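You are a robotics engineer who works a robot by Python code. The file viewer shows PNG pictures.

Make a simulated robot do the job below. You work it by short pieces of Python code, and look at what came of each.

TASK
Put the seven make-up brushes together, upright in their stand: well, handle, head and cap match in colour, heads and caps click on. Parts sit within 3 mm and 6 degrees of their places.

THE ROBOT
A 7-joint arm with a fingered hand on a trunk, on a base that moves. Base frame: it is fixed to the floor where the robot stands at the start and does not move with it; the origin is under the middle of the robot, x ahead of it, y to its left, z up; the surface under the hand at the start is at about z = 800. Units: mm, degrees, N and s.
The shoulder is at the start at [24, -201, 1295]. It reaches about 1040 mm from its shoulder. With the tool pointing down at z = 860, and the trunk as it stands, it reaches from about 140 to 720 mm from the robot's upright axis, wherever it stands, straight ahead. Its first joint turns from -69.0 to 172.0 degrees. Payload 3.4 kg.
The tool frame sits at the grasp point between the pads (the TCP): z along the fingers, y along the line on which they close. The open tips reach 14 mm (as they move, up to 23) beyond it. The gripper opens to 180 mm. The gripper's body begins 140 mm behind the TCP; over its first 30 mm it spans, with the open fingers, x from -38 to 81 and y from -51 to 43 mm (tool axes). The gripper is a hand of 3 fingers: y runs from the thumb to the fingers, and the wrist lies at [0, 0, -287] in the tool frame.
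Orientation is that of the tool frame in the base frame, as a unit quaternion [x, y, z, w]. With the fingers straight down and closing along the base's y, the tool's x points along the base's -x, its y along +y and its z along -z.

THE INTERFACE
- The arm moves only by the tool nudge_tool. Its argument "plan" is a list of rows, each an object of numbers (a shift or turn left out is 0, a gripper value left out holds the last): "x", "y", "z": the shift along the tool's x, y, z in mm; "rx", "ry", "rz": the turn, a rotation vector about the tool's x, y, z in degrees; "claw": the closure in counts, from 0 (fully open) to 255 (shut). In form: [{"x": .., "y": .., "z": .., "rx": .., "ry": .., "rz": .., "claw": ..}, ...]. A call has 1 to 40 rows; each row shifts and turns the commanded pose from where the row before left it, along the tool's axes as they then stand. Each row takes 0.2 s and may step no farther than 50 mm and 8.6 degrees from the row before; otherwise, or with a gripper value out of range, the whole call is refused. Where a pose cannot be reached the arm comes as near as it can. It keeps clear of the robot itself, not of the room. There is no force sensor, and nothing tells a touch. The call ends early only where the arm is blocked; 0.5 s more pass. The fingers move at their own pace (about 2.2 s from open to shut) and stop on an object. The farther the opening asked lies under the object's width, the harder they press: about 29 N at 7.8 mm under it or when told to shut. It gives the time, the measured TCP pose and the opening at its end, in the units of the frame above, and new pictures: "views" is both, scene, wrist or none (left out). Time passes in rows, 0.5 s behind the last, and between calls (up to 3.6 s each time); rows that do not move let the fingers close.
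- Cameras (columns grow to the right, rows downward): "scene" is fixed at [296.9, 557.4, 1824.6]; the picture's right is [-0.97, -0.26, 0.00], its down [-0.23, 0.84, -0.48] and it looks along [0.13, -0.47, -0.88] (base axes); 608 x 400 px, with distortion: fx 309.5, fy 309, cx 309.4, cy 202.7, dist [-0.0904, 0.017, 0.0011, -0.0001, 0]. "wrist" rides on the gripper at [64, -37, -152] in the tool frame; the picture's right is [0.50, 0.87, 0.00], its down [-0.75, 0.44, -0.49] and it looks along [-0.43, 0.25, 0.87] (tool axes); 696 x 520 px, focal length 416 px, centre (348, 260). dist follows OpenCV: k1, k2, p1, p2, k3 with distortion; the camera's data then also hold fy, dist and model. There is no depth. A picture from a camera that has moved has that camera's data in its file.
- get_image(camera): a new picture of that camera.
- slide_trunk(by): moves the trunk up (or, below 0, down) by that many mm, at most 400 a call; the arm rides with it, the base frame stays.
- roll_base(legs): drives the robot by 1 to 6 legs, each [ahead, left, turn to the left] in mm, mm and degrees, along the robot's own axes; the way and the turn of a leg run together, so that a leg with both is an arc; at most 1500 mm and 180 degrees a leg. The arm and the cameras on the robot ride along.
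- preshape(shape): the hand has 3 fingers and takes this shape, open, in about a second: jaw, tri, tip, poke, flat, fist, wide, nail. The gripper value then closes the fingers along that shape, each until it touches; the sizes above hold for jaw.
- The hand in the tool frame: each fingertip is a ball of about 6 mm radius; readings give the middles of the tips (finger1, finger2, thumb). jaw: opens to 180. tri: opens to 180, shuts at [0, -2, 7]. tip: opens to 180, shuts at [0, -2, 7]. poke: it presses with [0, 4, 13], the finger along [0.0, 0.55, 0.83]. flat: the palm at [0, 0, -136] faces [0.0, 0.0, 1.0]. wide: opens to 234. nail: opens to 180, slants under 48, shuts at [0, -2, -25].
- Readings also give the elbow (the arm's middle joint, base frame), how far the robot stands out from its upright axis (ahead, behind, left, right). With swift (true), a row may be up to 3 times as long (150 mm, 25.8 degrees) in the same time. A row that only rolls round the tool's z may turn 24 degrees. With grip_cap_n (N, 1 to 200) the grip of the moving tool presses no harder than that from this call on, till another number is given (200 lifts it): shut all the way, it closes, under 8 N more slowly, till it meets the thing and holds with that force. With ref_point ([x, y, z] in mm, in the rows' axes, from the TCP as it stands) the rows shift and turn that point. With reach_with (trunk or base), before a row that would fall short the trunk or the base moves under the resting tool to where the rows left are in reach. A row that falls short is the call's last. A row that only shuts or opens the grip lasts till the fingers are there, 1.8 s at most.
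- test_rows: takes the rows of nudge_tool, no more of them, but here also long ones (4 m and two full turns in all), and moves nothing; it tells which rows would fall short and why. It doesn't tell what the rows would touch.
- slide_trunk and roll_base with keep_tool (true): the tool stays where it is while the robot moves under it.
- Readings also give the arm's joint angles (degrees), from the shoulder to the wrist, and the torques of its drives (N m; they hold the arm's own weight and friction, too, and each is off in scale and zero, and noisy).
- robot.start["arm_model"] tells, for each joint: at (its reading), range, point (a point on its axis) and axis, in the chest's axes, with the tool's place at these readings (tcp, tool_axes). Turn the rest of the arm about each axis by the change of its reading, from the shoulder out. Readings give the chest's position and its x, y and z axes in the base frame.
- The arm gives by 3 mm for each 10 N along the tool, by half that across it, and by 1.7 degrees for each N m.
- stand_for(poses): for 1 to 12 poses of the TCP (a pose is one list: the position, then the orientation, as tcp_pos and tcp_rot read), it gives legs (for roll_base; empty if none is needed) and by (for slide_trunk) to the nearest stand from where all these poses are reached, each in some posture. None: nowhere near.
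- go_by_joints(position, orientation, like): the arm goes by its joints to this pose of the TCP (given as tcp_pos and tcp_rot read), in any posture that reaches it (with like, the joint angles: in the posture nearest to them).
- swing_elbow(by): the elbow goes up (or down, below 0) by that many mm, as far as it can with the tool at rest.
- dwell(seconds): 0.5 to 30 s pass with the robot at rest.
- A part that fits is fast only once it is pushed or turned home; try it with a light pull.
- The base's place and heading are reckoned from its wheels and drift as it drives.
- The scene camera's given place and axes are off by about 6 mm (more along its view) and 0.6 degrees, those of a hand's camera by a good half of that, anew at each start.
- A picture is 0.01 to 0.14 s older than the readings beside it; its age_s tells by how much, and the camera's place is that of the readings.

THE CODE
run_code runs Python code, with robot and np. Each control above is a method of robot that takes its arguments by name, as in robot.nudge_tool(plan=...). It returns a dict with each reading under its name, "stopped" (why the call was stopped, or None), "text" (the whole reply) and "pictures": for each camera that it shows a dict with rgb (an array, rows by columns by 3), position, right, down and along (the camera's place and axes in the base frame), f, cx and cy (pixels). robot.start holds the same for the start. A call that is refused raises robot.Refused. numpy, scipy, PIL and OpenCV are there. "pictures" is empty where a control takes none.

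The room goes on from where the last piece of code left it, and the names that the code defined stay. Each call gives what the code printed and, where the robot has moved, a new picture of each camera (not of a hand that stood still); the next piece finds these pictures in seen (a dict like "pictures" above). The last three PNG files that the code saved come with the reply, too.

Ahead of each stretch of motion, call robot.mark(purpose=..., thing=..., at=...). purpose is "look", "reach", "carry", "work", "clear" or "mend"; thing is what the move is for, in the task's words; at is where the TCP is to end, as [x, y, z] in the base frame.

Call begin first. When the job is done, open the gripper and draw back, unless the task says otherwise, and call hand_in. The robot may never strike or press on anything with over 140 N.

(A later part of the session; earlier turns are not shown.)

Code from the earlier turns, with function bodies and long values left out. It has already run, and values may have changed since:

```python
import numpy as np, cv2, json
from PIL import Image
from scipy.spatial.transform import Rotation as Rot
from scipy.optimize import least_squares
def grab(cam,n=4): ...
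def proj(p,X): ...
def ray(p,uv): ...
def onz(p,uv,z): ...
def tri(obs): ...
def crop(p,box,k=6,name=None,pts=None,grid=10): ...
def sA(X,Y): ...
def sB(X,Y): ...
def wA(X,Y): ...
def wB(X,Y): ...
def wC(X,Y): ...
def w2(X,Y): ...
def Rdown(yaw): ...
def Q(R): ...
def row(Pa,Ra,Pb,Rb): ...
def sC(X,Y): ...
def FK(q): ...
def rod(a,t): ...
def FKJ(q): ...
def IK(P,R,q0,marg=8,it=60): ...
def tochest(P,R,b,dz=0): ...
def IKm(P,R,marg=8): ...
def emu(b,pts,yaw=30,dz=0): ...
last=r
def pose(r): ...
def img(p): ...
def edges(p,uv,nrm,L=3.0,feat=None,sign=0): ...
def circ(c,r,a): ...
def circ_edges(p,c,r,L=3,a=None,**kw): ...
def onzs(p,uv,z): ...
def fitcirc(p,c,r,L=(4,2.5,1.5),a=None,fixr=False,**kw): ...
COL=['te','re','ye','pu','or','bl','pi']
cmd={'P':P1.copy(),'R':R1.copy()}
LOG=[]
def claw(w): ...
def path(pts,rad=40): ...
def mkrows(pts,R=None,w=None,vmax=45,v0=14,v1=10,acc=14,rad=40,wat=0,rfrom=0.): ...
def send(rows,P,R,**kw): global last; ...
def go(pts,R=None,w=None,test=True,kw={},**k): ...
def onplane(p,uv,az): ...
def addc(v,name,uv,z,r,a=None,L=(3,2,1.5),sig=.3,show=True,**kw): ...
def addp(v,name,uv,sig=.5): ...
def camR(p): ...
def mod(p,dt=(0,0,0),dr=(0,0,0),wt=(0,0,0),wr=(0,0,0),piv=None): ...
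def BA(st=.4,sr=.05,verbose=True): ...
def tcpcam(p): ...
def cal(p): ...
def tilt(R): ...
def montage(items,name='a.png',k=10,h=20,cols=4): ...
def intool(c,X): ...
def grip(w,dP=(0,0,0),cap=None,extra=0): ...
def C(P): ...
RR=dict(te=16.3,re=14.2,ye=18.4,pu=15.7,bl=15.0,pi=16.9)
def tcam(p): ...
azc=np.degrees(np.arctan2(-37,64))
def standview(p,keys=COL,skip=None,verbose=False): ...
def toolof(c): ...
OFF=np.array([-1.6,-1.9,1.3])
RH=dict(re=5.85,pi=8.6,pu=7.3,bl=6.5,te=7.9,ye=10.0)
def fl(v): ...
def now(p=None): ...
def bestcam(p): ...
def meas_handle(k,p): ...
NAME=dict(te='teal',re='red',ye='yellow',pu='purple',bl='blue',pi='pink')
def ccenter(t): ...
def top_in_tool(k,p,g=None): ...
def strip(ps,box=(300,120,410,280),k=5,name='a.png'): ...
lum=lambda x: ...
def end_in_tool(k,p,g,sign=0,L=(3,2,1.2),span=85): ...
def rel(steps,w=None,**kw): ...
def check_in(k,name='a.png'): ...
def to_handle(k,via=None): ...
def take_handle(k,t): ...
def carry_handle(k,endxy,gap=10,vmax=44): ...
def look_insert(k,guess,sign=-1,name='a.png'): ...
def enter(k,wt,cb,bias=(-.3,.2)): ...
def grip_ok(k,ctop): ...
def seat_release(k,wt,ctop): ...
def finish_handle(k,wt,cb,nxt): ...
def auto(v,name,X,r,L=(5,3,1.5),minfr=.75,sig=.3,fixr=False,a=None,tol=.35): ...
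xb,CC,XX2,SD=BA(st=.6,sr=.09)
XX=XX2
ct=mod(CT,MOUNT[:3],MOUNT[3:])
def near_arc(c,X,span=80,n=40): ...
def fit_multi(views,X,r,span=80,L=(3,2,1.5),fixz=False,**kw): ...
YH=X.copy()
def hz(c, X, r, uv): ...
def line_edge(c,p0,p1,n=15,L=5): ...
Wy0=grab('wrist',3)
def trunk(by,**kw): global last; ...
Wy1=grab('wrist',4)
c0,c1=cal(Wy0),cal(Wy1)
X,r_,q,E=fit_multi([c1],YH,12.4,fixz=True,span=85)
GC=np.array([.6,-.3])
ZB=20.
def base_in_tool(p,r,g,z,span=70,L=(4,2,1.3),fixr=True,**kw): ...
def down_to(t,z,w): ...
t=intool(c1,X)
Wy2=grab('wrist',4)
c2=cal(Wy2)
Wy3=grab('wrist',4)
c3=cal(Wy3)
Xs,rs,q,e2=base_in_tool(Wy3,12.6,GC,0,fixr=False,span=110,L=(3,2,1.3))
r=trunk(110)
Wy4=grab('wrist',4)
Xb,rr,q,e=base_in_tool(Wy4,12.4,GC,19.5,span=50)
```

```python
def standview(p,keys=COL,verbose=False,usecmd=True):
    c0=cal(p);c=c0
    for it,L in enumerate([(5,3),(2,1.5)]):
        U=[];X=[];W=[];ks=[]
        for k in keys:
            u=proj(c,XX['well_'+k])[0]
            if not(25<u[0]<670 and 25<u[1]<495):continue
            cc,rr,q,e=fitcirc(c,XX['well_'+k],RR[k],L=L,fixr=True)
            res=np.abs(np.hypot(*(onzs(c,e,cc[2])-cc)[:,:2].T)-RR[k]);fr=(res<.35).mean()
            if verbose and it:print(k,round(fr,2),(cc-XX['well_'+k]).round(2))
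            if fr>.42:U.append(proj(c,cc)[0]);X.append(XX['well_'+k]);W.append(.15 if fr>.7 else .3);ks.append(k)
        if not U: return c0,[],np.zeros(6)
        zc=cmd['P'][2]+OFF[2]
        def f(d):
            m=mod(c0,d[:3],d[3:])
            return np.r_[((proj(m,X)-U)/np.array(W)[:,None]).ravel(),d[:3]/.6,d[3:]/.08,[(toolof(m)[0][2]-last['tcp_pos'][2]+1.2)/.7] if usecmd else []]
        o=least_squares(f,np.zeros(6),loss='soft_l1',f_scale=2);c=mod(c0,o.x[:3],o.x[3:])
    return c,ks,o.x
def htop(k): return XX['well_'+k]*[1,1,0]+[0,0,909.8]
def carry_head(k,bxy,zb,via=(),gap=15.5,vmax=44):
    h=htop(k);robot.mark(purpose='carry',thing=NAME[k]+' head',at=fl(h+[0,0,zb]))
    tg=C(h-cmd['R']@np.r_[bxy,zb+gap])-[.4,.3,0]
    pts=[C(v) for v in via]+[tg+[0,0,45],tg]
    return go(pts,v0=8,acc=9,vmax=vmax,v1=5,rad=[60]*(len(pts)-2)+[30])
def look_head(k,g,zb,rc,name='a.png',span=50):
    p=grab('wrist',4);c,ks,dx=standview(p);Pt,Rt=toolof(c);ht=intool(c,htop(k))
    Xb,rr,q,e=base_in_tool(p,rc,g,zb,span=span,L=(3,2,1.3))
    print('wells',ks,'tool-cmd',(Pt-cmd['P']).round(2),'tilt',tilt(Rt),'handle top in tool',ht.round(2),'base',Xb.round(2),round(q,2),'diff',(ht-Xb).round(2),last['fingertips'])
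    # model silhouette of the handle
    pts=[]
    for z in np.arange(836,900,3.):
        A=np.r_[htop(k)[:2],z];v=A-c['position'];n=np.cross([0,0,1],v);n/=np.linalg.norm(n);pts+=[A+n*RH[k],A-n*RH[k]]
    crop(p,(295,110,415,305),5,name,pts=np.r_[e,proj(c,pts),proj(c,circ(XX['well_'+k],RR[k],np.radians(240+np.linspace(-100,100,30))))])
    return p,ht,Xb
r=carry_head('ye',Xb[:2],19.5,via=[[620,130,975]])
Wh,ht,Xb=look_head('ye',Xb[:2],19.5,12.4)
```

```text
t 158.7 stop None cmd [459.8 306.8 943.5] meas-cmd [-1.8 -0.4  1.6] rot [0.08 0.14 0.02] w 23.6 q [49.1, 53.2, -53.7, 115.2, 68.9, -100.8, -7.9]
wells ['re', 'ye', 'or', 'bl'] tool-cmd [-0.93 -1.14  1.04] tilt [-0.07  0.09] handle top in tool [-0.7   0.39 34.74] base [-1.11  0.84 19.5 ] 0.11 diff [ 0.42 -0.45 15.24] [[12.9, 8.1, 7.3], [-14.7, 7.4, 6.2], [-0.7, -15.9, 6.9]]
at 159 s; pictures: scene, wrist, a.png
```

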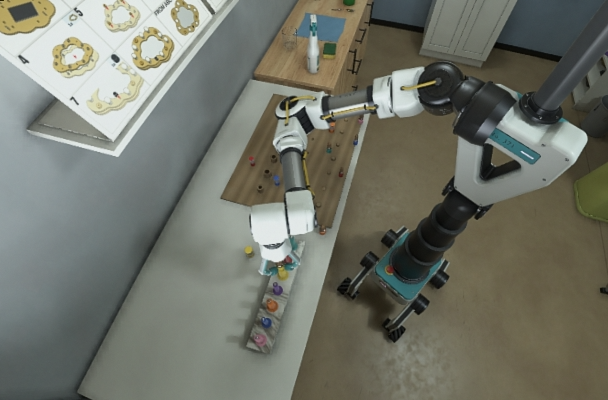

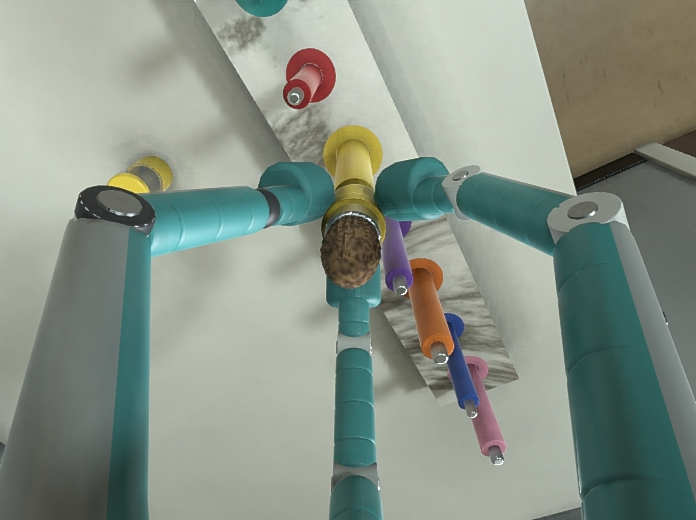

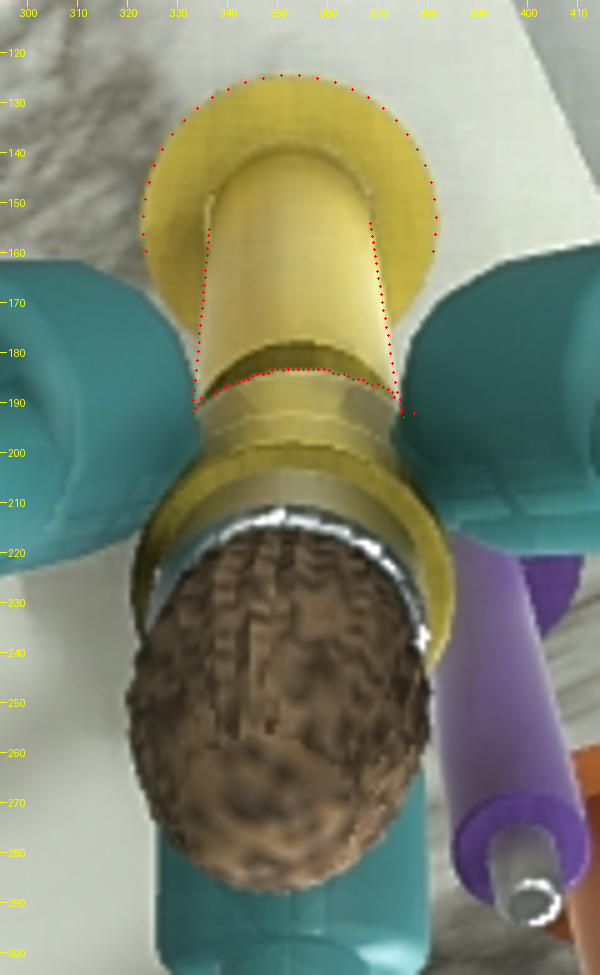

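```python
Xt,rr,q,e=base_in_tool(Wh,RH['ye'],ht[:2],ht[2],span=50,L=(2,1.5,1.2));print('top edge',Xt.round(2),q)
d=(ht+Xt)/2-Xb;print(d)
r=rel([[d[0],d[1],3],[0,0,3],[0,0,3],[0,0,2],[0,0,2]])
Wh2,ht,Xb=look_head('ye',Xb[:2],19.5,12.4);print(r['joint torques'],LOG[-2][2]['joint torques'])
```

```text
top edge [-1.41  1.   34.74] 0.055488131150080555
[ 0.05954508 -0.14406142 15.24272057]
t 160.3 stop None cmd [459.8 306.6 930.5] meas-cmd [-2.1 -0.5  2.3] rot [0.11 0.03 0.02] w 22.6 q [48.1, 53.0, -54.3, 114.6, 67.7, -99.6, -8.2]
wells ['re', 'ye', 'or', 'bl'] tool-cmd [-1.6  -1.24  1.69] tilt [-0.02  0.12] handle top in tool [-1.36  0.3  22.39] base [-2.05  0.7  19.5 ] 0.23 diff [ 0.69 -0.4   2.89] [[12.9, 8.1, 7.3], [-14.7, 7.4, 6.2], [0.2, -16.5, 6.1]]
[14.3, 7.17, 7.99, 4.02, -0.56, 0.05, -0.02] [16.11, 7.94, 9.85, 4.24, -0.75, 0.07, -0.06]
at 160 s; pictures: scene, wrist, a.png
```

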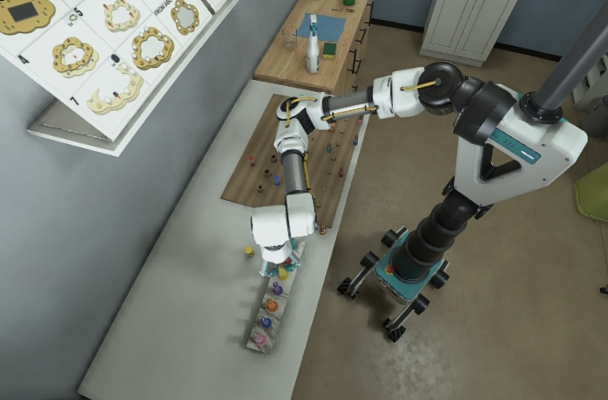

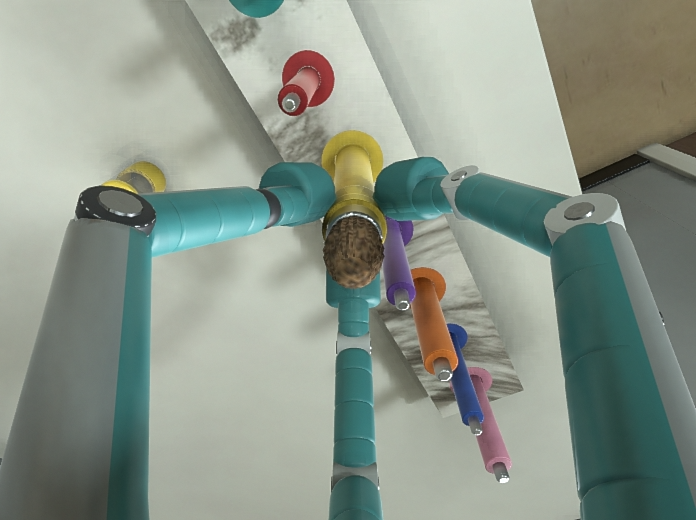

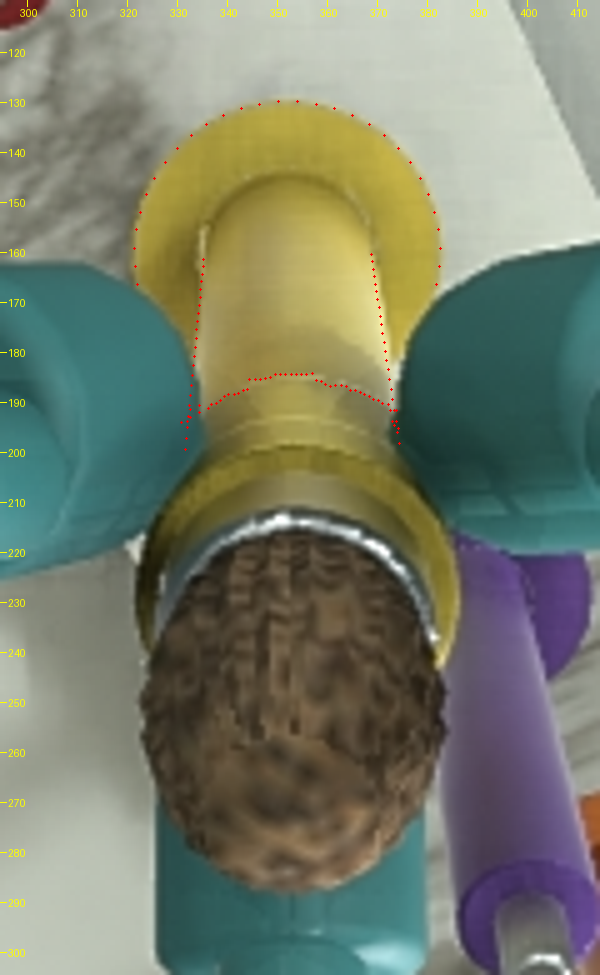

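```python
def wrench(r,r0):
    q=np.array(r['joint angles']);p,R,pts,J=FKJ(q);cha=np.array(r['chest axes']).T
    Jv=(cha@J[:3])/1000;dt=np.array(r['joint torques'])-np.array(r0['joint torques'])
    return np.linalg.lstsq(Jv.T,-dt,rcond=None)[0].round(1)
robot.mark(purpose='work',thing='yellow head',at=fl(htop('ye')+[0,0,19]))
r0=LOG[-2][2];print('force before',wrench(last,r0))
r=rel([[0,0,0],[0,0,2],[0,0,2],[0,0,1.5],[0,0,1.5]],grip_cap_n=12)
Wh3,ht,Xb=look_head('ye',Xb[:2],19.5,12.4);print('force',wrench(last,r0))
strip([Wh,Wh2,Wh3],(295,150,415,305),4,'b.png')
```

```text
force before [ 0.8 -0.2  4. ]
t 161.8 stop None cmd [459.8 306.6 923.5] meas-cmd [-1.8 -0.6  4.7] rot [ 0.28 -0.16  0.02] w 22.8 q [47.8, 52.8, -54.5, 114.2, 67.1, -99.0, -8.5]
wells ['re', 'ye', 'pu', 'or', 'bl', 'pi'] tool-cmd [-0.77 -0.48  4.43] tilt [0.1  0.24] handle top in tool [-0.21  0.06 18.13] base [-2.55  1.38 19.5 ] 0.24 diff [ 2.35 -1.32 -1.37] [[12.5, 7.0, 7.5], [-14.7, 7.4, 6.2], [0.1, -15.2, 6.0]]
force [-0.4 -1.6 10.3]
at 162 s; pictures: scene, wrist, a.png, b.png
```

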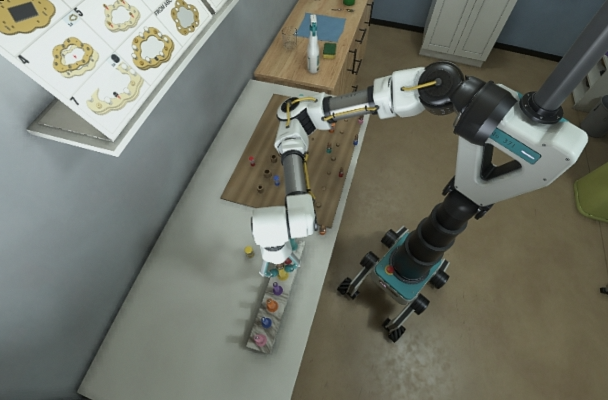

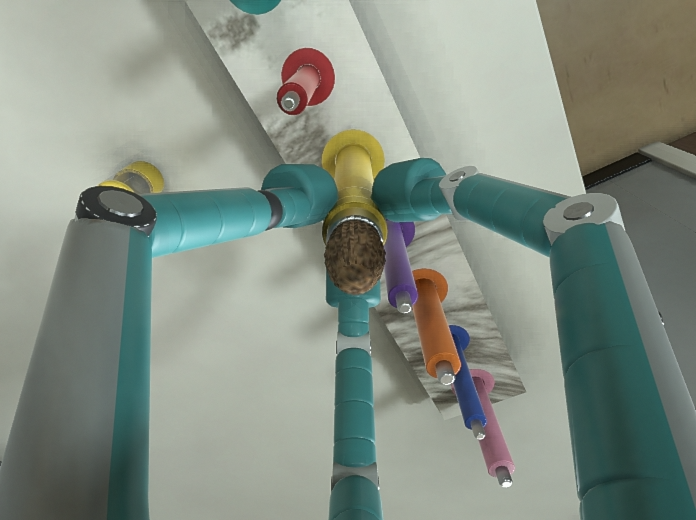

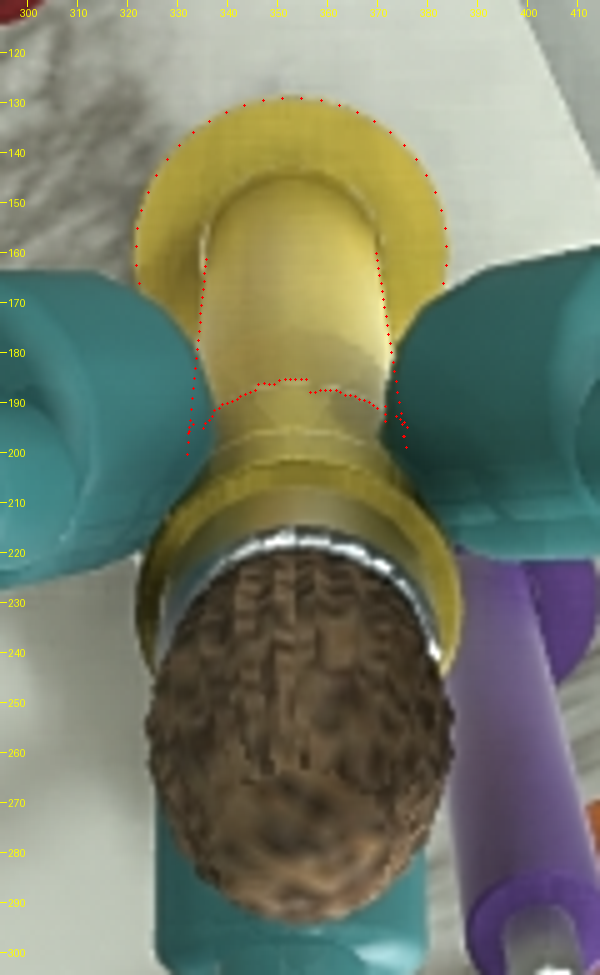

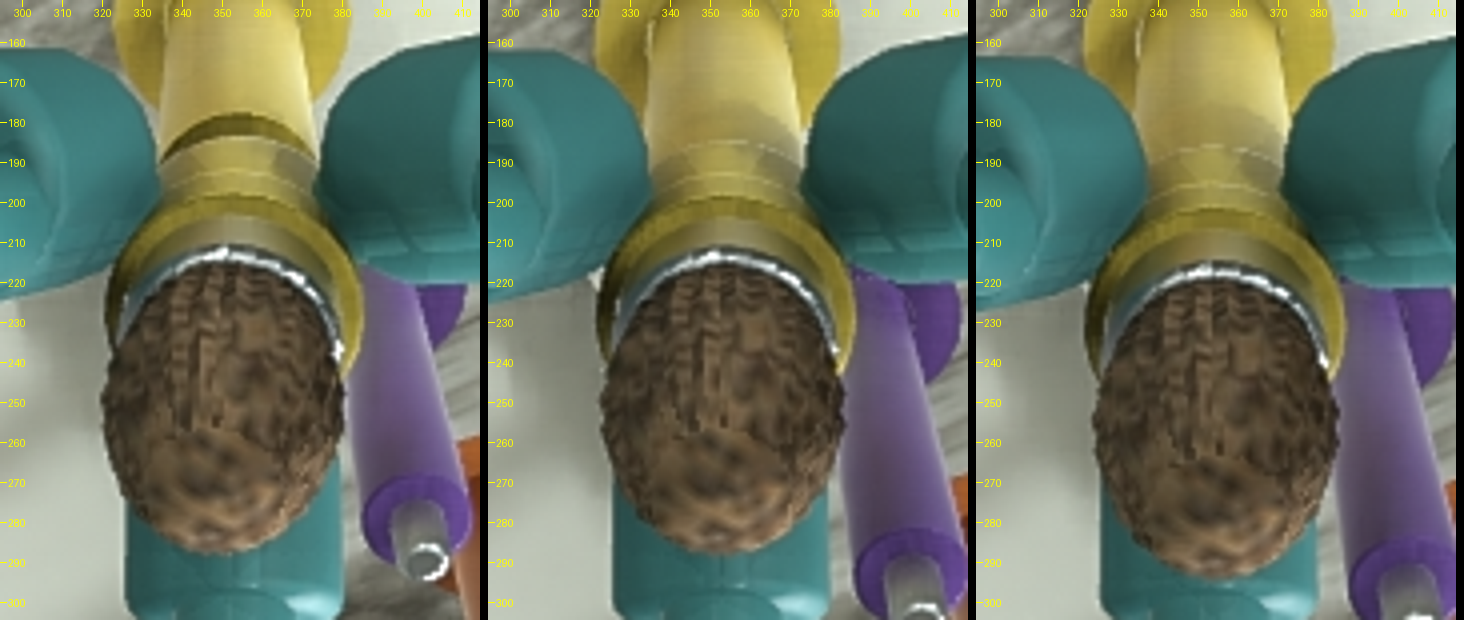

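```python
r=rel([[0,0,1.2],[0,0,1.0]])
Wh4,ht,Xb=look_head('ye',Xb[:2],19.5,12.4);print('force',wrench(last,r0))
r=rel([[0,0,-4],[0,0,-4],[0,0,-4],[0,0,-3.5]])
Wh5,ht,Xb=look_head('ye',Xb[:2],19.5,12.4);print('force',wrench(last,r0))
strip([Wh,Wh3,Wh4,Wh5],(300,130,410,305),4,'b.png')
```

```text
t 162.5 stop None cmd [459.8 306.6 921.3] meas-cmd [-1.8 -0.2  6.1] rot [ 0.42 -0.24  0.02] w 23.5 q [47.6, 52.9, -54.5, 114.2, 67.0, -98.8, -8.5]
wells ['re', 'ye', 'or', 'bl', 'pi'] tool-cmd [-0.69 -0.74  5.85] tilt [0.12 0.31] handle top in tool [-0.26  0.31 17.35] base [-2.74  1.43 19.5 ] 0.2 diff [ 2.48 -1.12 -2.15] [[12.1, 7.8, 6.1], [-14.7, 7.4, 6.2], [-0.3, -14.3, 6.7]]
force [ 0.  -1.7 11.8]
t 164.0 stop None cmd [459.8 306.6 936.8] meas-cmd [-2.2 -0.3  2.4] rot [0.08 0.14 0.02] w 22.8 q [48.4, 53.1, -54.0, 114.9, 68.1, -100.1, -8.0]
wells ['re', 'ye', 'pu', 'or', 'bl'] tool-cmd [-1.3  -1.27  0.45] tilt [-0.08  0.07] handle top in tool [-1.14  0.48 27.45] base [-2.21  1.68 19.5 ] 0.22 diff [ 1.07 -1.2   7.95] [[11.8, 7.9, 6.1], [-15.3, 8.7, 6.1], [-0.3, -14.3, 6.7]]
force [ 0.3  0.4 -1.8]
at 164 s; pictures: scene, wrist, a.png, b.png
```

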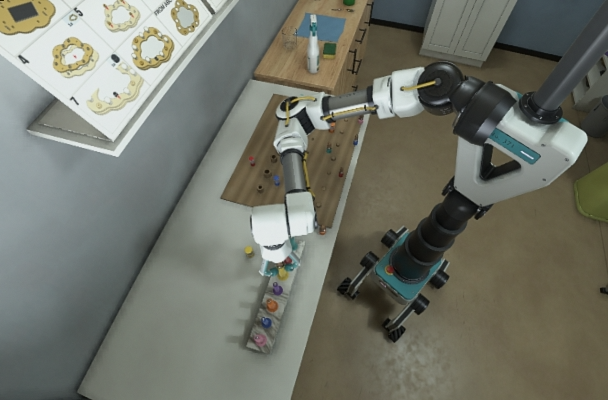

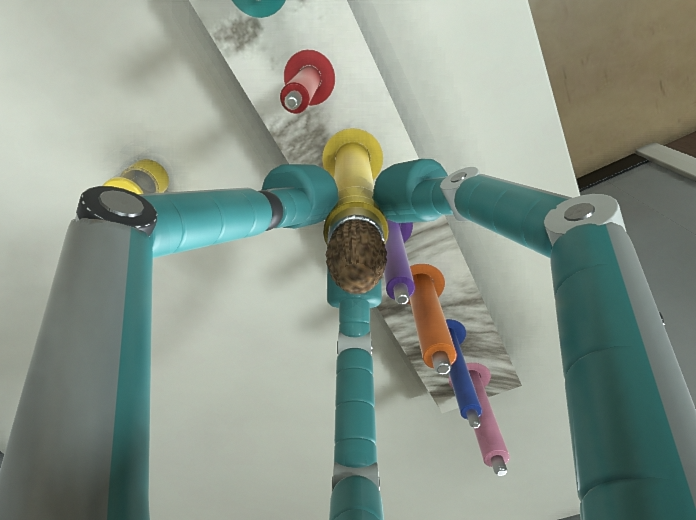

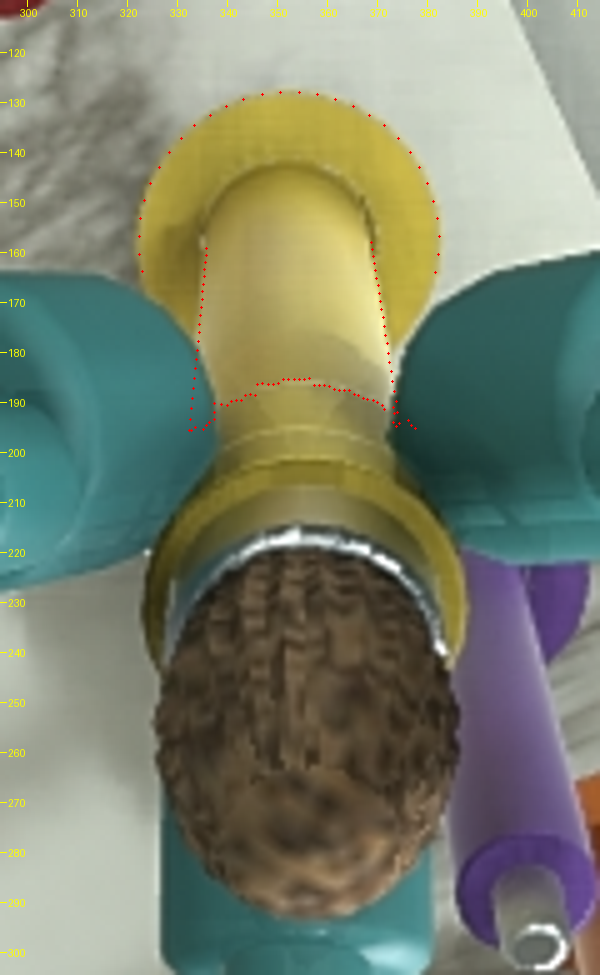

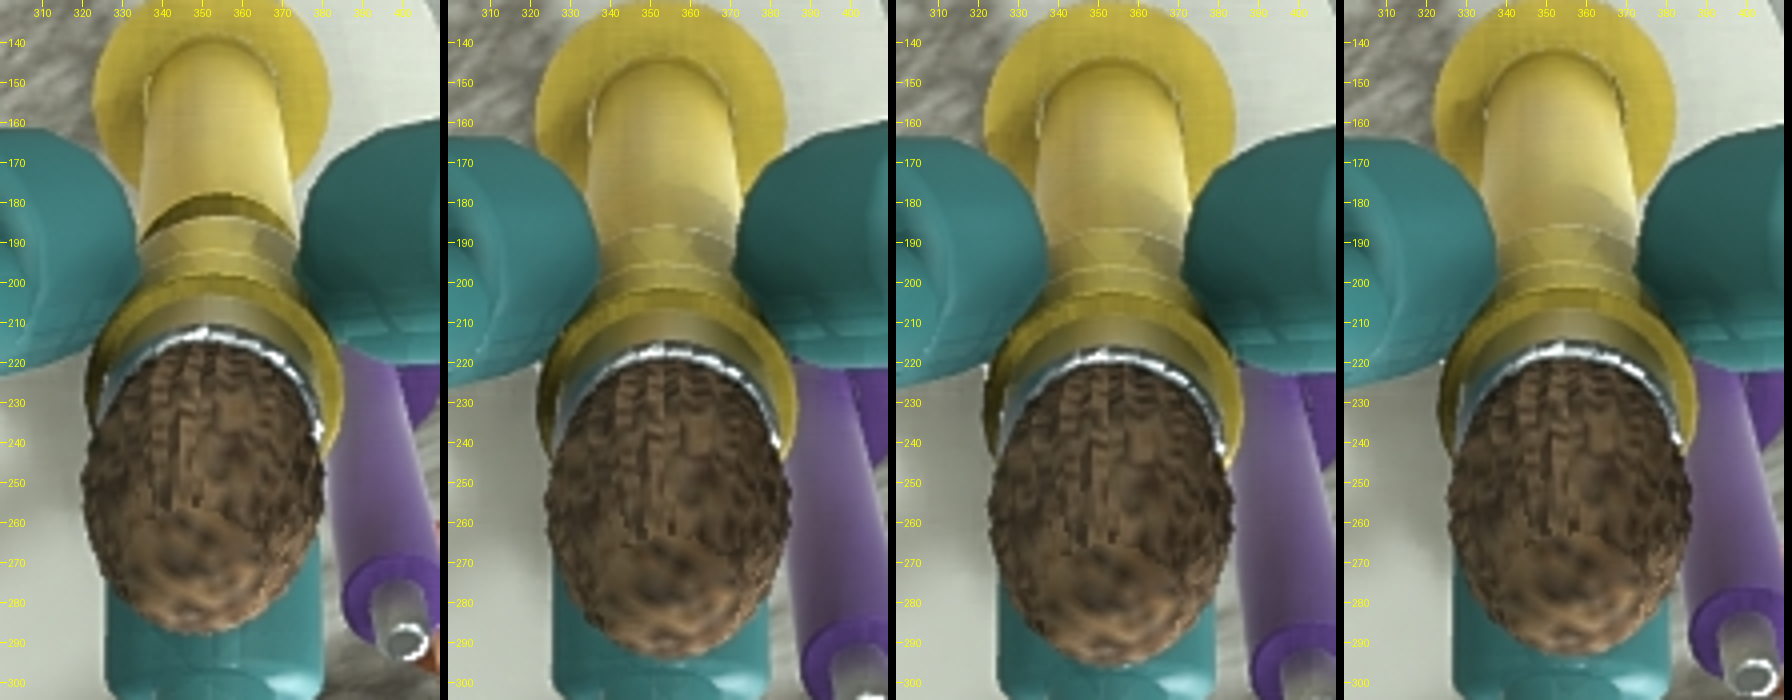

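```python
def pull_view(k,p,name='a.png',ref=None):
    c,ks,dx=standview(p);pts=proj(c,circ(htop(k),RH[k],np.radians(240+np.linspace(-60,60,9))))
    print('edge apex if the handle stayed',pts[4].round(1))
    im=Image.new('RGB',(1700,840));im.paste(crop(p,(325,160,385,220),14),(0,0));im.paste(crop(p,(325,160,385,220),14,pts=pts),(850,0));im.save(name)
pull_view('ye',Wh5)
for p in (Wh,Wh3,Wh5): print(img(p)[174:192,350:357].mean((1,2)).round())
```

```text
edge apex if the handle stayed [353.8 181.9]
[147. 145. 142. 146. 101.  64.  74.  75.  72.  77. 159. 145. 140. 140. 141. 140. 140. 139.]
[141. 139. 134. 131. 130. 128. 127. 125. 124. 123. 124. 124. 141. 131. 133. 132. 132. 130.]
[148. 146. 142. 139. 137. 135. 133. 131. 130. 129. 127. 127. 145. 134. 135. 133. 133. 131.]
at 164 s; pictures: a.png
```

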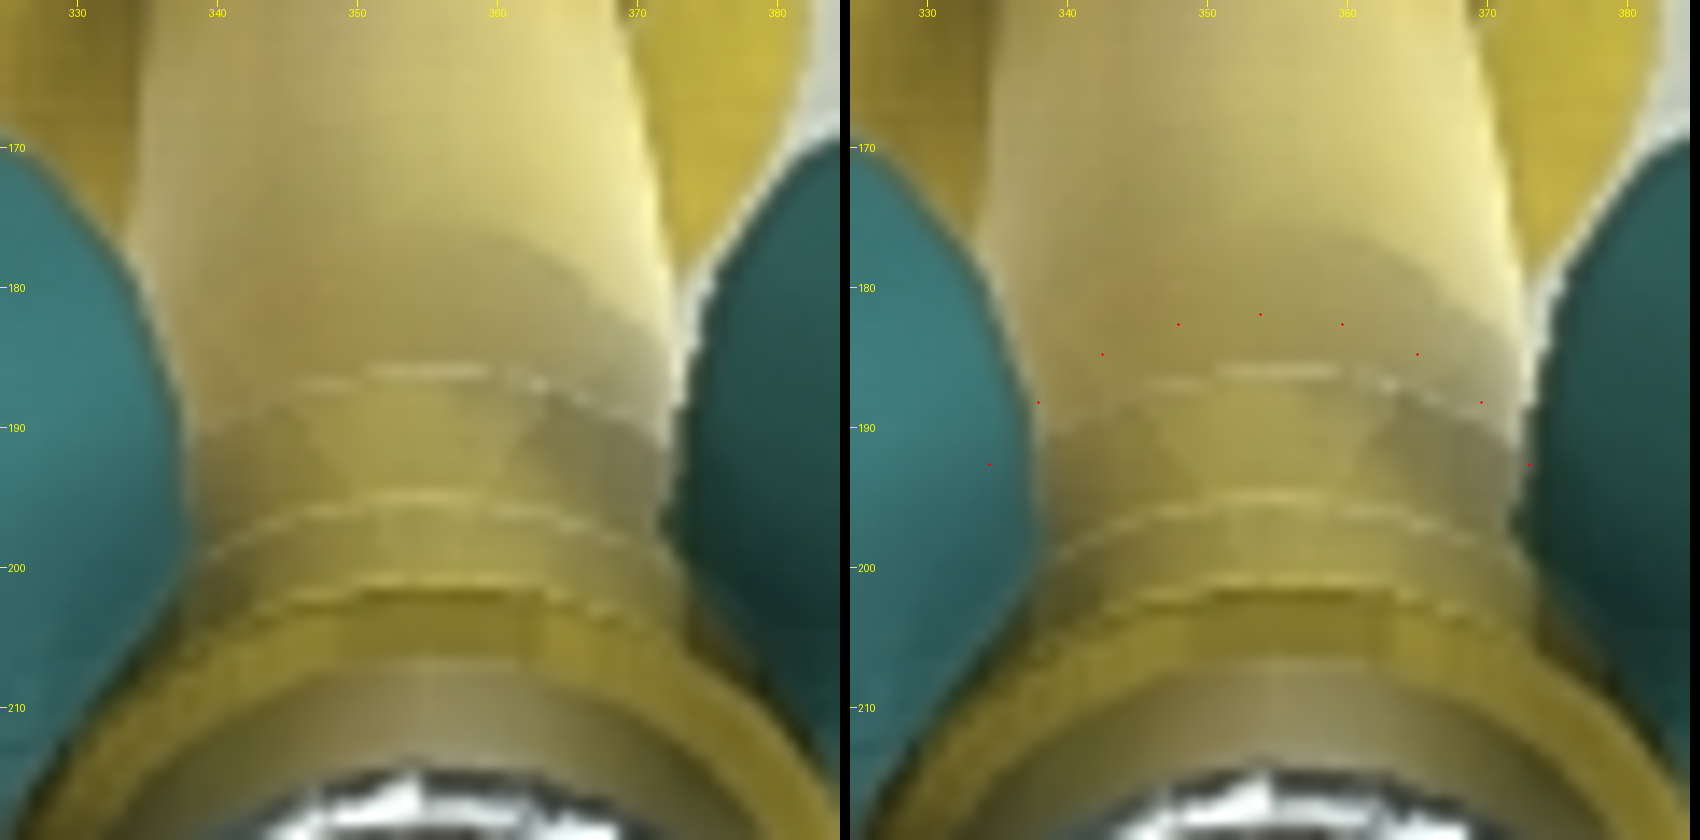

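```python
r=rel([[0,0,4],[0,0,4],[0,0,3]],grip_cap_n=6)
robot.mark(purpose='clear',thing='yellow head',at=fl(now()+[0,0,83]))
r=grip(39)
Wr=grab('wrist',4);HV={'ye_rel':Wr}
c,ks,dx=standview(Wr);Xs,rs,q,e=fitcirc(c,htop('ye')+[0,0,19.5],12.6,L=(4,2,1.3),a=np.radians(240+np.linspace(-110,110,50)));print(ks,(Xs-htop('ye')).round(2),rs,q)
crop(Wr,(295,130,415,305),5,'a.png',pts=e)
r=trunk(83)
Wr2=grab('wrist',4);HV['F_last']=Wr2;cF,ks,dx=standview(Wr2);print(ks,dx.round(2))
Pa,Ra=pose(last);ba=np.array(last['robot x, y, heading'])
robot.mark(purpose='reach',thing='orange head',at=[516,82,1010])
r=robot.roll_base(legs=[[54,93.6,-30.1]]);last=r;print(r['text'])
bb=np.array(r['robot x, y, heading'])
Rz=Rot.from_euler('z',bb[2]-ba[2],degrees=True).as_matrix()
OFF=Rz@OFF;cmd['P']=Rz@(cmd['P']-[ba[0],ba[1],0])+[bb[0],bb[1],0];cmd['R']=Rz@cmd['R']
Pm,Rm=pose(r);print(Pm-cmd['P'],OFF,Rot.from_matrix(Rm@cmd['R'].T).as_rotvec(degrees=True).round(2))
```

```text
t 165.2 stop None cmd [459.8 306.6 925.8] meas-cmd [-1.7 -1.1  3.1] rot [0.22 0.06 0.02] w 23.1 q [47.7, 52.9, -54.4, 114.4, 67.2, -99.1, -8.4]
t 166.3 stop None cmd [459.8 306.6 925.8] meas-cmd [-2.  -0.5  1.1] rot [0.08 0.14 0.02] w 39.0 q [47.5, 52.9, -54.5, 114.3, 67.1, -99.0, -8.4]
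tips [[21.8, 13.0, 7.6], [-22.5, 13.1, 6.8], [0.1, -24.7, 7.4]]
['re', 'ye', 'pu', 'or', 'bl'] [ 0.69  1.89 19.5 ] 13.131535837322568 0.05659044232382904
trunk t 167.9 None meas-cmd [-2.1 -0.2  1.1] rot [0.08 0.14 0.02] [-521.0, 22.0] [43.8, 50.6, -49.6, 113.7, 64.9, -101.9, -9.9]
['re', 'ye', 'or'] [-0.42 -0.34  0.64  0.03 -0.04 -0.02]
time_s: 170.0
tcp_pos: [517.4, 117.5, 1010.1]
tcp_rot: [-0.005, 1.0, 0.0, -0.001]
gripper_width: 39.0
shape: jaw
fingertips: [[21.8, 13.0, 7.6], [-22.5, 13.1, 6.8], [0.1, -24.7, 7.4]]
joint angles: [43.7, 50.8, -49.5, 113.7, 65.0, -101.8, -10.0]
joint torques: [16.83, 7.45, 9.01, 5.13, -0.85, -0.07, 0.01]
elbow: [361.5, -210.0, 1242.5]
trunk travel left (down, up): [-522.0, 21.0]
robot x, y, heading: [-74.4, 96.6, 30.6]
stands out: [591.0, 281.0, 267.0, 574.0]
chest position: [-65.2, 95.7, 1416.6]
chest axes: [[0.8625, 0.5061, -0.0028], [-0.5061, 0.8625, 0.0046], [0.0048, -0.0026, 1.0]]
[4.80469819 2.79427513 1.3       ] [-2.32817388 -0.86579813  1.3       ] [-0.    0.11  0.07]
at 170 s; pictures: scene, wrist, a.png
```

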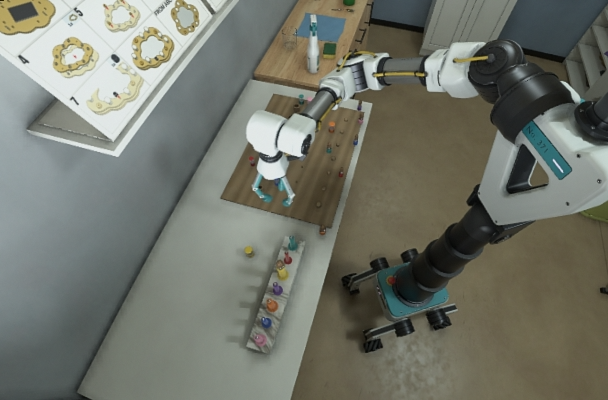

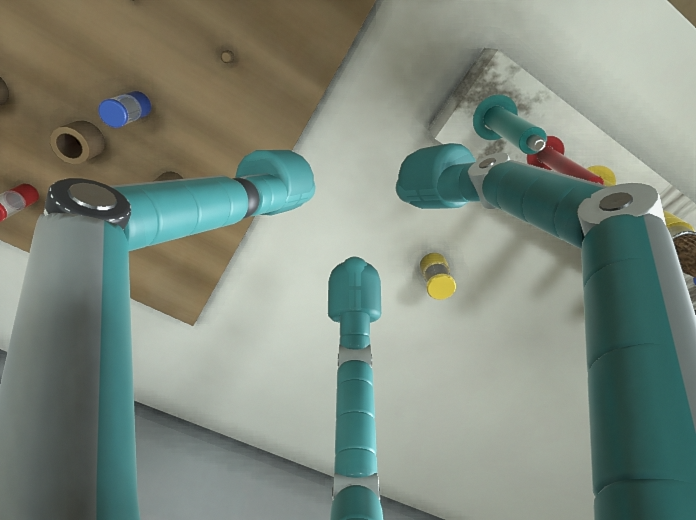

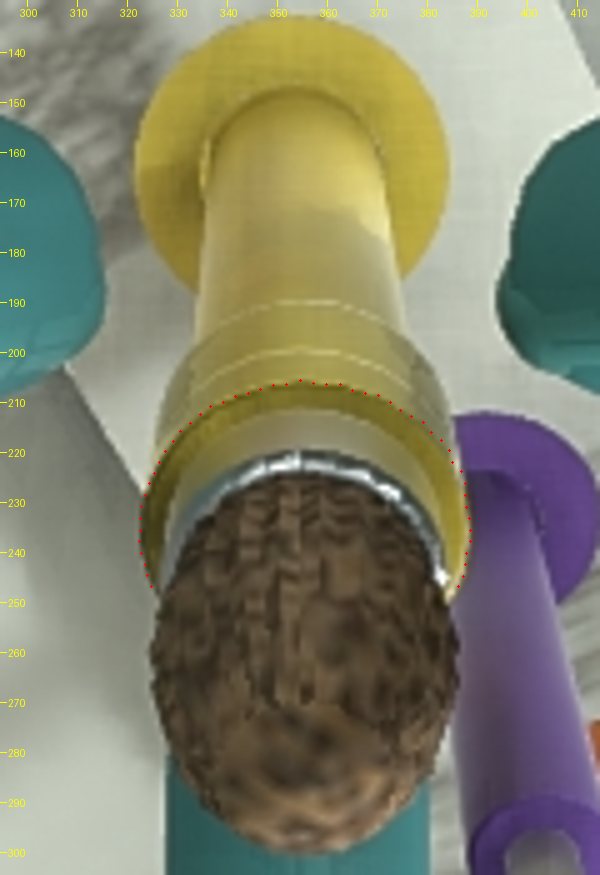

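```python
c1_,_,_=standview(Wr,usecmd=False);c2_=cF
X,r_,q,E=fit_multi([c1_,c2_],htop('ye')+[0,1,21],12.7,span=100,L=(2.5,1.5,1.2));print('shoulder',X-htop('ye'),r_,q)
X_,r_,q,E_=fit_multi([cal(Wy0),cal(Wy1),cal(Wy2)],YH+[0,0,19.5],12.6,span=100,L=(2.5,1.5,1.2));print('on table',X_-YH,r_,q)
X_,r_,q,E_=fit_multi([cal(Wy0),cal(Wy1),cal(Wy2)],YH,12.6,span=80,L=(2.5,1.5,1.2));print('on table base',X_-YH,r_,q)
WB=grab('wrist',4);cB=cal(WB)
feats=[('well_te',RR['te']),('cap_ye',13.3),('cap_bl',9.7),('sock_pi',9.6)]
U=[];Xs=[];it=[]
for n,r_ in feats:
    cc,rr,q,e=fitcirc(cB,XX[n],r_,L=(9,6,3,1.5),fixr=True);print(n,(cc-XX[n]).round(1),round(q,2));U.append(proj(cB,cc)[0]);Xs.append(XX[n]);it.append((WB,U[-1],e))
it.append((WB,(194,325)));it.append((Wr2,proj(c2_,X)[0],E[1]))
montage(it,k=8,h=32,cols=3)
```

```text
shoulder [-0.1070107   0.36555748 23.02022356] 12.776122850432454 0.07452685578649554
on table [ 0.21406369  0.21102347 20.18212004] 12.672047086763873 0.213742751259419
on table base [ 0.04525511  0.44045116 -0.32150256] 12.469873836558387 0.19399055210708038
well_te [-0.6  0.9  0. ] 0.19
cap_ye [-1.6  2.6  0. ] 0.42
cap_bl [1.1 1.9 0. ] 0.27
sock_pi [2.3 1.1 0. ] 0.11
at 170 s; pictures: a.png
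```

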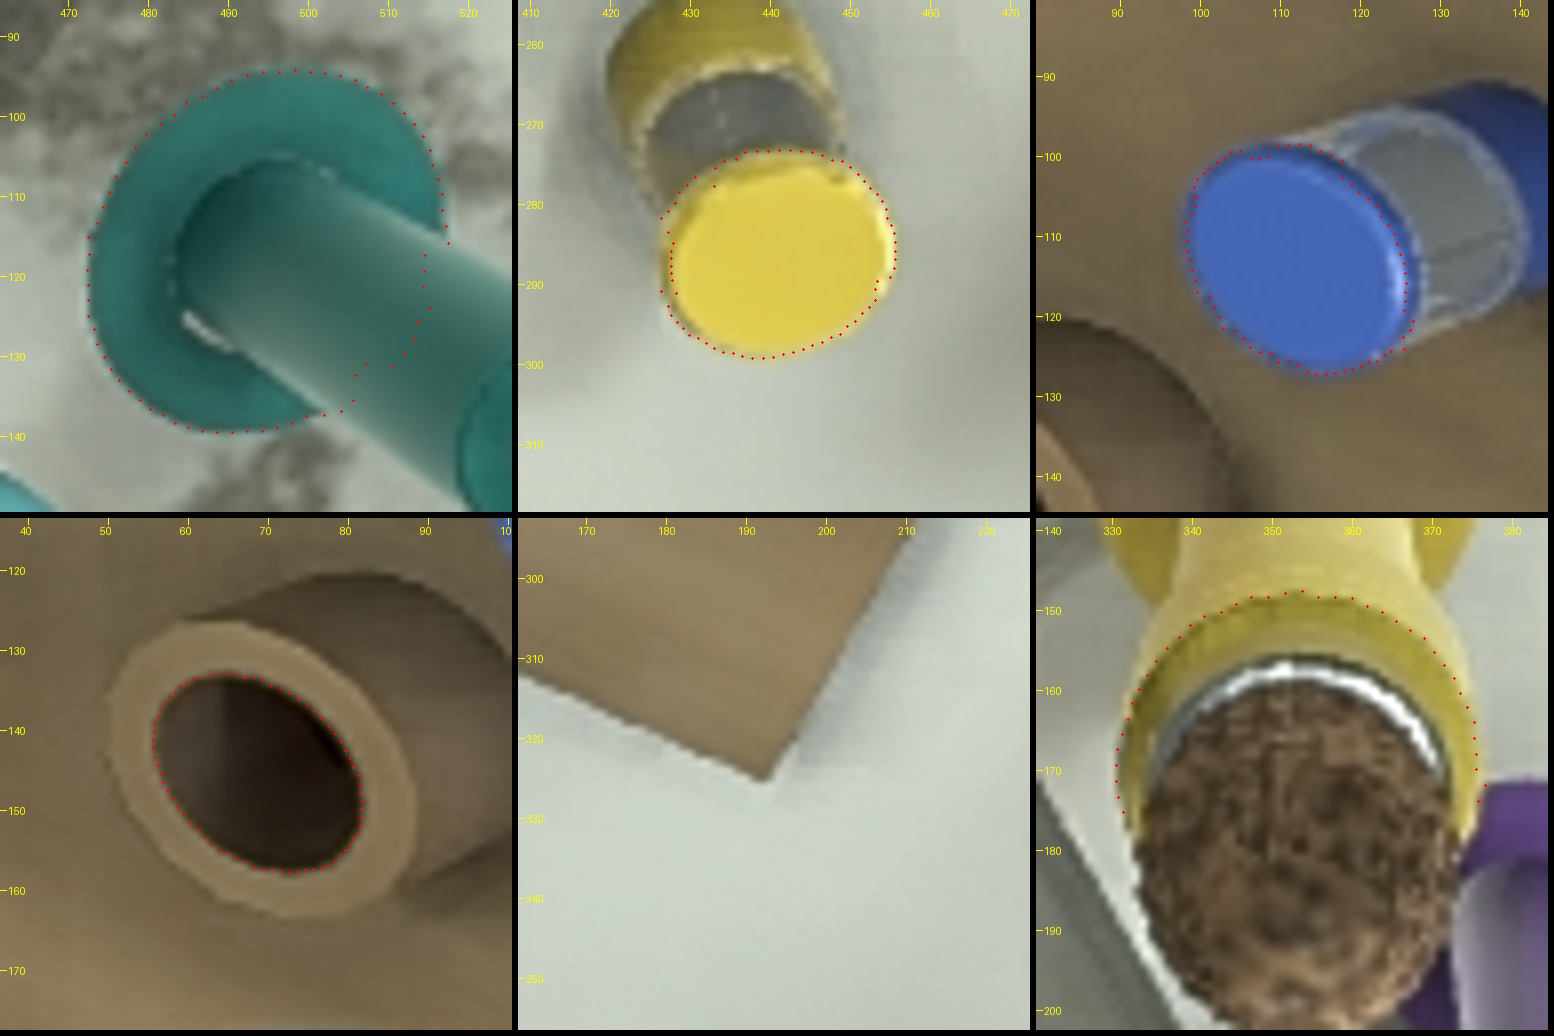

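```python
CH_={n:standview(p,usecmd=False)[0] for n,p in [('h',Wh),('h5',Wh5),('rel',Wr)]};CH_['F']=cF
views=[CC['s_or_rel'],CC['s_ye_rel'],CC['s_te_rel'],CC['s_ye_h'],CC['s_pu_rel'],CC['s_te_h']]+list(CH_.values())
def fit_full(views,X,r,L=(3,2,1.3),a=None,minfr=.45):
    X=np.array(X,float)
    for l in L:
        V=[];E=[]
        for c in views:
            u=proj(c,X)[0]
            if not(20<u[0]<676 and 20<u[1]<500):continue
            cc,rr,q,e=fitcirc(c,X,r,L=(l,1.3),fixr=True,a=a);res=np.abs(np.hypot(*(onzs(c,e,cc[2])-cc)[:,:2].T)-r)
            if (res<.25).mean()>minfr:V.append(c);E.append(e)
        f=lambda v:np.concatenate([np.hypot(*(onzs(c,e,v[2])[:,:2]-v[:2]).T)-v[3] for c,e in zip(V,E)])
        o=least_squares(f,np.r_[X,r],loss='cauchy',f_scale=.2);X=o.x[:3];r=o.x[3]
    return X,r,len(V),list(zip(V,E))
it=[]
for k in ['re','pu','or','pi','bl']:
    X,r_,n,VE=fit_full(views,htop(k)+[0,0,1.5],RH[k]);print(k,(X-XX['well_'+k]).round(2),X[2].round(2),round(r_,2),n)
    if k in('pu','or'): it+=[(c,proj(c,X)[0],proj(c,circ(X,r_,np.linspace(0,6.28,30)))) for c,e in VE[:4]]
montage(it,k=6,h=32,cols=4)
```

```text
re [-0.01  0.16 73.88] 909.73 5.95 8
pu [ 0.43  0.18 74.41] 910.28 7.39 8
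or [ 0.12  0.77 73.7 ] 909.43 9.62 6
pi [ -40.08 -270.16  325.48] 1160.9 0.0 1
bl [ -38.4  -218.17  325.43] 1160.9 0.0 1
at 170 s; pictures: a.png
```

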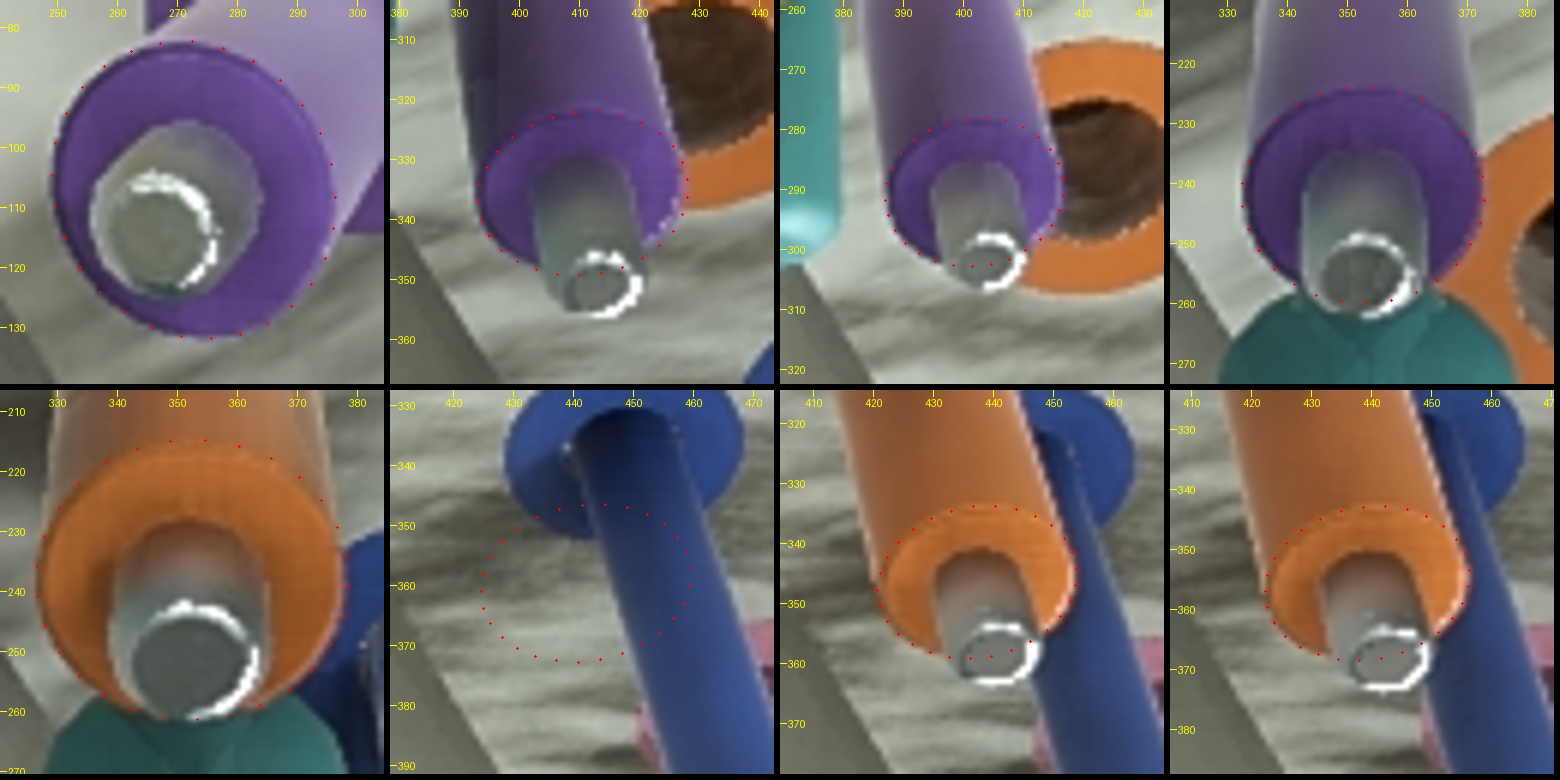

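```python
U.append(np.array([192.6,325.7]));Xs.append(XX['tray3']);wts=np.array([.2,.6,.5,.25,.7])[:,None]
def xf(g,X):
    piv=np.array([500,100,0.]);return (Rot.from_euler('z',g[2],degrees=True).as_matrix()@(np.atleast_2d(X)-piv).T).T+piv+[g[0],g[1],g[3]]
def freg(x): return np.r_[((proj(mod(cB,x[4:7],x[7:10]),xf(x[:4],Xs))-U)/wts).ravel(),x[3]/.7,x[4:7]/.5,x[7:10]/.08]
o=least_squares(freg,np.zeros(10));print(o.x.round(2),o.fun.round(1))
G1=o.x[:4].copy();XXF=dict(XX);XX={n:xf(G1,v)[0] for n,v in XX.items()}
Pt,Rt=toolof(mod(cB,o.x[4:7],o.x[7:10]));print(Pt-cmd['P'],Pm-cmd['P'])
cmd['P']=Pt-np.array([-1.,-1.,1.]);OFF=np.array([-1.,-1.,1.]);cmd['R']=Rdown(np.degrees(np.arctan2(-Rt[1,0],-Rt[0,0])));print(cmd,tilt(Rt),tilt(Rm))
# heads in the map frame
c0=CC['W0'];c1w=CC['W1']
HD={}
for k,uv,z in [('pu',wC(112,118),800),('pi',wC(443,222),808),('bl',wC(832,462),808),('te',wC(806,842),808),('re',wC(1225,820),808)]:
    cc,rr,q,e=fitcirc(c0,onz(c0,uv,z),RH[k]+2.4,L=(3,2,1.3),a=near_arc(c0,onz(c0,uv,z),90),fixr=True);HD[k]=xf(G1,cc)[0];print(k,HD[k].round(1),round(q,2))
cc,rr,q,e=fitcirc(c1w,onz(c1w,(484,139),799.5),11.8,L=(3,2,1.3),a=near_arc(c1w,onz(c1w,(484,139),799.5),90),fixr=True);HD['or']=xf(G1,cc)[0];print(HD['or'].round(1),q)
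def camat(P,R): 
    c=dict(ct);c['position']=P+R@ct['position']
    for n in('right','down','along'):c[n]=R@ct[n]
    return c
for yaw in (10,20,30,40,50):
    for z in (940,960,980):
        print(yaw,z,proj(camat(np.r_[HD['or'][:2],z],Rdown(yaw)),[htop('ye'),htop('ye')+[0,0,57],htop('te'),htop('re')]).round().tolist())
```

```text
[-0.12  1.33  0.43  0.64  0.   -0.16  0.28 -0.    0.07  0.04] [ 0.3 -0.4 -1.7  0.8 -2.4  0.3  1.9 -0.2 -1.3  0.5  0.9  0.  -0.3  0.6 -0.   0.8  0.5]
[5.29478225 1.49619164 0.57088907] [4.80469819 2.79427513 1.3       ]
{'P': array([ 518.89008406,  117.20191652, 1008.37088907]), 'R': array([[-0.99996259, -0.00864935,  0.        ],
       [-0.00864935,  0.99996259,  0.        ],
       [ 0.        ,  0.        , -1.        ]])} [0.01 0.13] [-0.11 -0.  ]
pu [ 354.9 -528.6  800.6] 0.13
pi [ 335.6 -442.1  808.6] 0.26
bl [ 334.2 -314.6  808.6] 0.08
te [ 433.4 -246.4  808.6] 0.1
re [ 360.4 -139.   808.6] 0.14
[372.8 110.6 800.1] 0.1676823179825382
10 940 [[492.0, 461.0], [522.0, 553.0], [383.0, 389.0], [441.0, 428.0]]
10 960 [[484.0, 436.0], [510.0, 517.0], [381.0, 366.0], [435.0, 403.0]]
10 980 [[476.0, 414.0], [500.0, 485.0], [379.0, 345.0], [430.0, 382.0]]
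20 940 [[439.0, 474.0], [458.0, 565.0], [347.0, 391.0], [397.0, 435.0]]
20 960 [[434.0, 449.0], [450.0, 529.0], [347.0, 367.0], [394.0, 411.0]]
20 980 [[430.0, 426.0], [444.0, 497.0], [347.0, 347.0], [391.0, 389.0]]
30 940 [[387.0, 480.0], [394.0, 571.0], [312.0, 388.0], [352.0, 438.0]]
30 960 [[385.0, 455.0], [391.0, 535.0], [314.0, 364.0], [352.0, 413.0]]
30 980 [[383.0, 432.0], [389.0, 504.0], [316.0, 344.0], [352.0, 391.0]]
40 940 [[335.0, 481.0], [332.0, 572.0], [277.0, 380.0], [308.0, 435.0]]
40 960 [[335.0, 456.0], [333.0, 536.0], [281.0, 357.0], [311.0, 411.0]]
40 980 [[336.0, 433.0], [334.0, 505.0], [286.0, 337.0], [313.0, 389.0]]
50 940 [[282.0, 476.0], [269.0, 567.0], [242.0, 368.0], [264.0, 427.0]]
50 960 [[286.0, 451.0], [274.0, 531.0], [249.0, 346.0], [269.0, 403.0]]
50 980 [[289.0, 429.0], [279.0, 500.0], [256.0, 326.0], [274.0, 381.0]]
at 170 s; pictures: none, as the robot has not moved
```

```python
robot.mark(purpose='reach',thing='orange head',at=fl(HD['or']+[0,0,20]))
g=Rdown(20)@np.r_[GC,0]
r=go([C(np.r_[HD['or'][:2]+[25,0],985]),C(np.r_[HD['or'][:2],948])-g],Rdown(20),w=44,v0=14,acc=12,vmax=40,v1=8,rad=40)
Wo=grab('wrist',8);co,ks,dx=standview(Wo,verbose=True);print(ks,dx.round(2),toolof(co)[0]-cmd['P'])
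u=proj(co,htop('ye'))[0]
a=near_arc(co,htop('ye'),90,15)
pts=np.concatenate([proj(co,circ(htop('ye')+[0,0,h],rr,a)) for h,rr in [(0,12.5),(20.3,12.6)]]+[proj(co,circ(htop(k)+[0,0,.2],RH[k],a)) for k in('re','pu')])
im=Image.new('RGB',(1700,1100));bx=(u[0]-50,u[1]-55,u[0]+35,u[1]+55)
im.paste(crop(Wo,bx,10),(0,0));im.paste(crop(Wo,bx,10,pts=pts),(850,0));im.save('a.png')
```

```text
t 171.8 stop None cmd [374.2 112.1 947. ] meas-cmd [-0.3  1.6  1.4] rot [ 0.13 -0.09  0.04] w 43.9 q [31.6, 54.2, -57.7, 133.0, 54.6, -96.9, -12.5]
te 0.31 [1.04 1.02 0.  ]
re 0.62 [0.14 0.18 0.  ]
ye 0.71 [-0.15 -0.54  0.  ]
pu 0.57 [-0.18  0.1   0.  ]
or 0.49 [-0.1  -0.05  0.  ]
bl 0.47 [0.03 0.24 0.  ]
pi 0.46 [-0.57  0.21  0.  ]
['re', 'ye', 'pu', 'or', 'bl', 'pi'] [ 0.1   0.59  0.73 -0.03 -0.06  0.07] [-1.75175619  1.51069073  1.08182776]
at 172 s; pictures: scene, wrist, a.png
```

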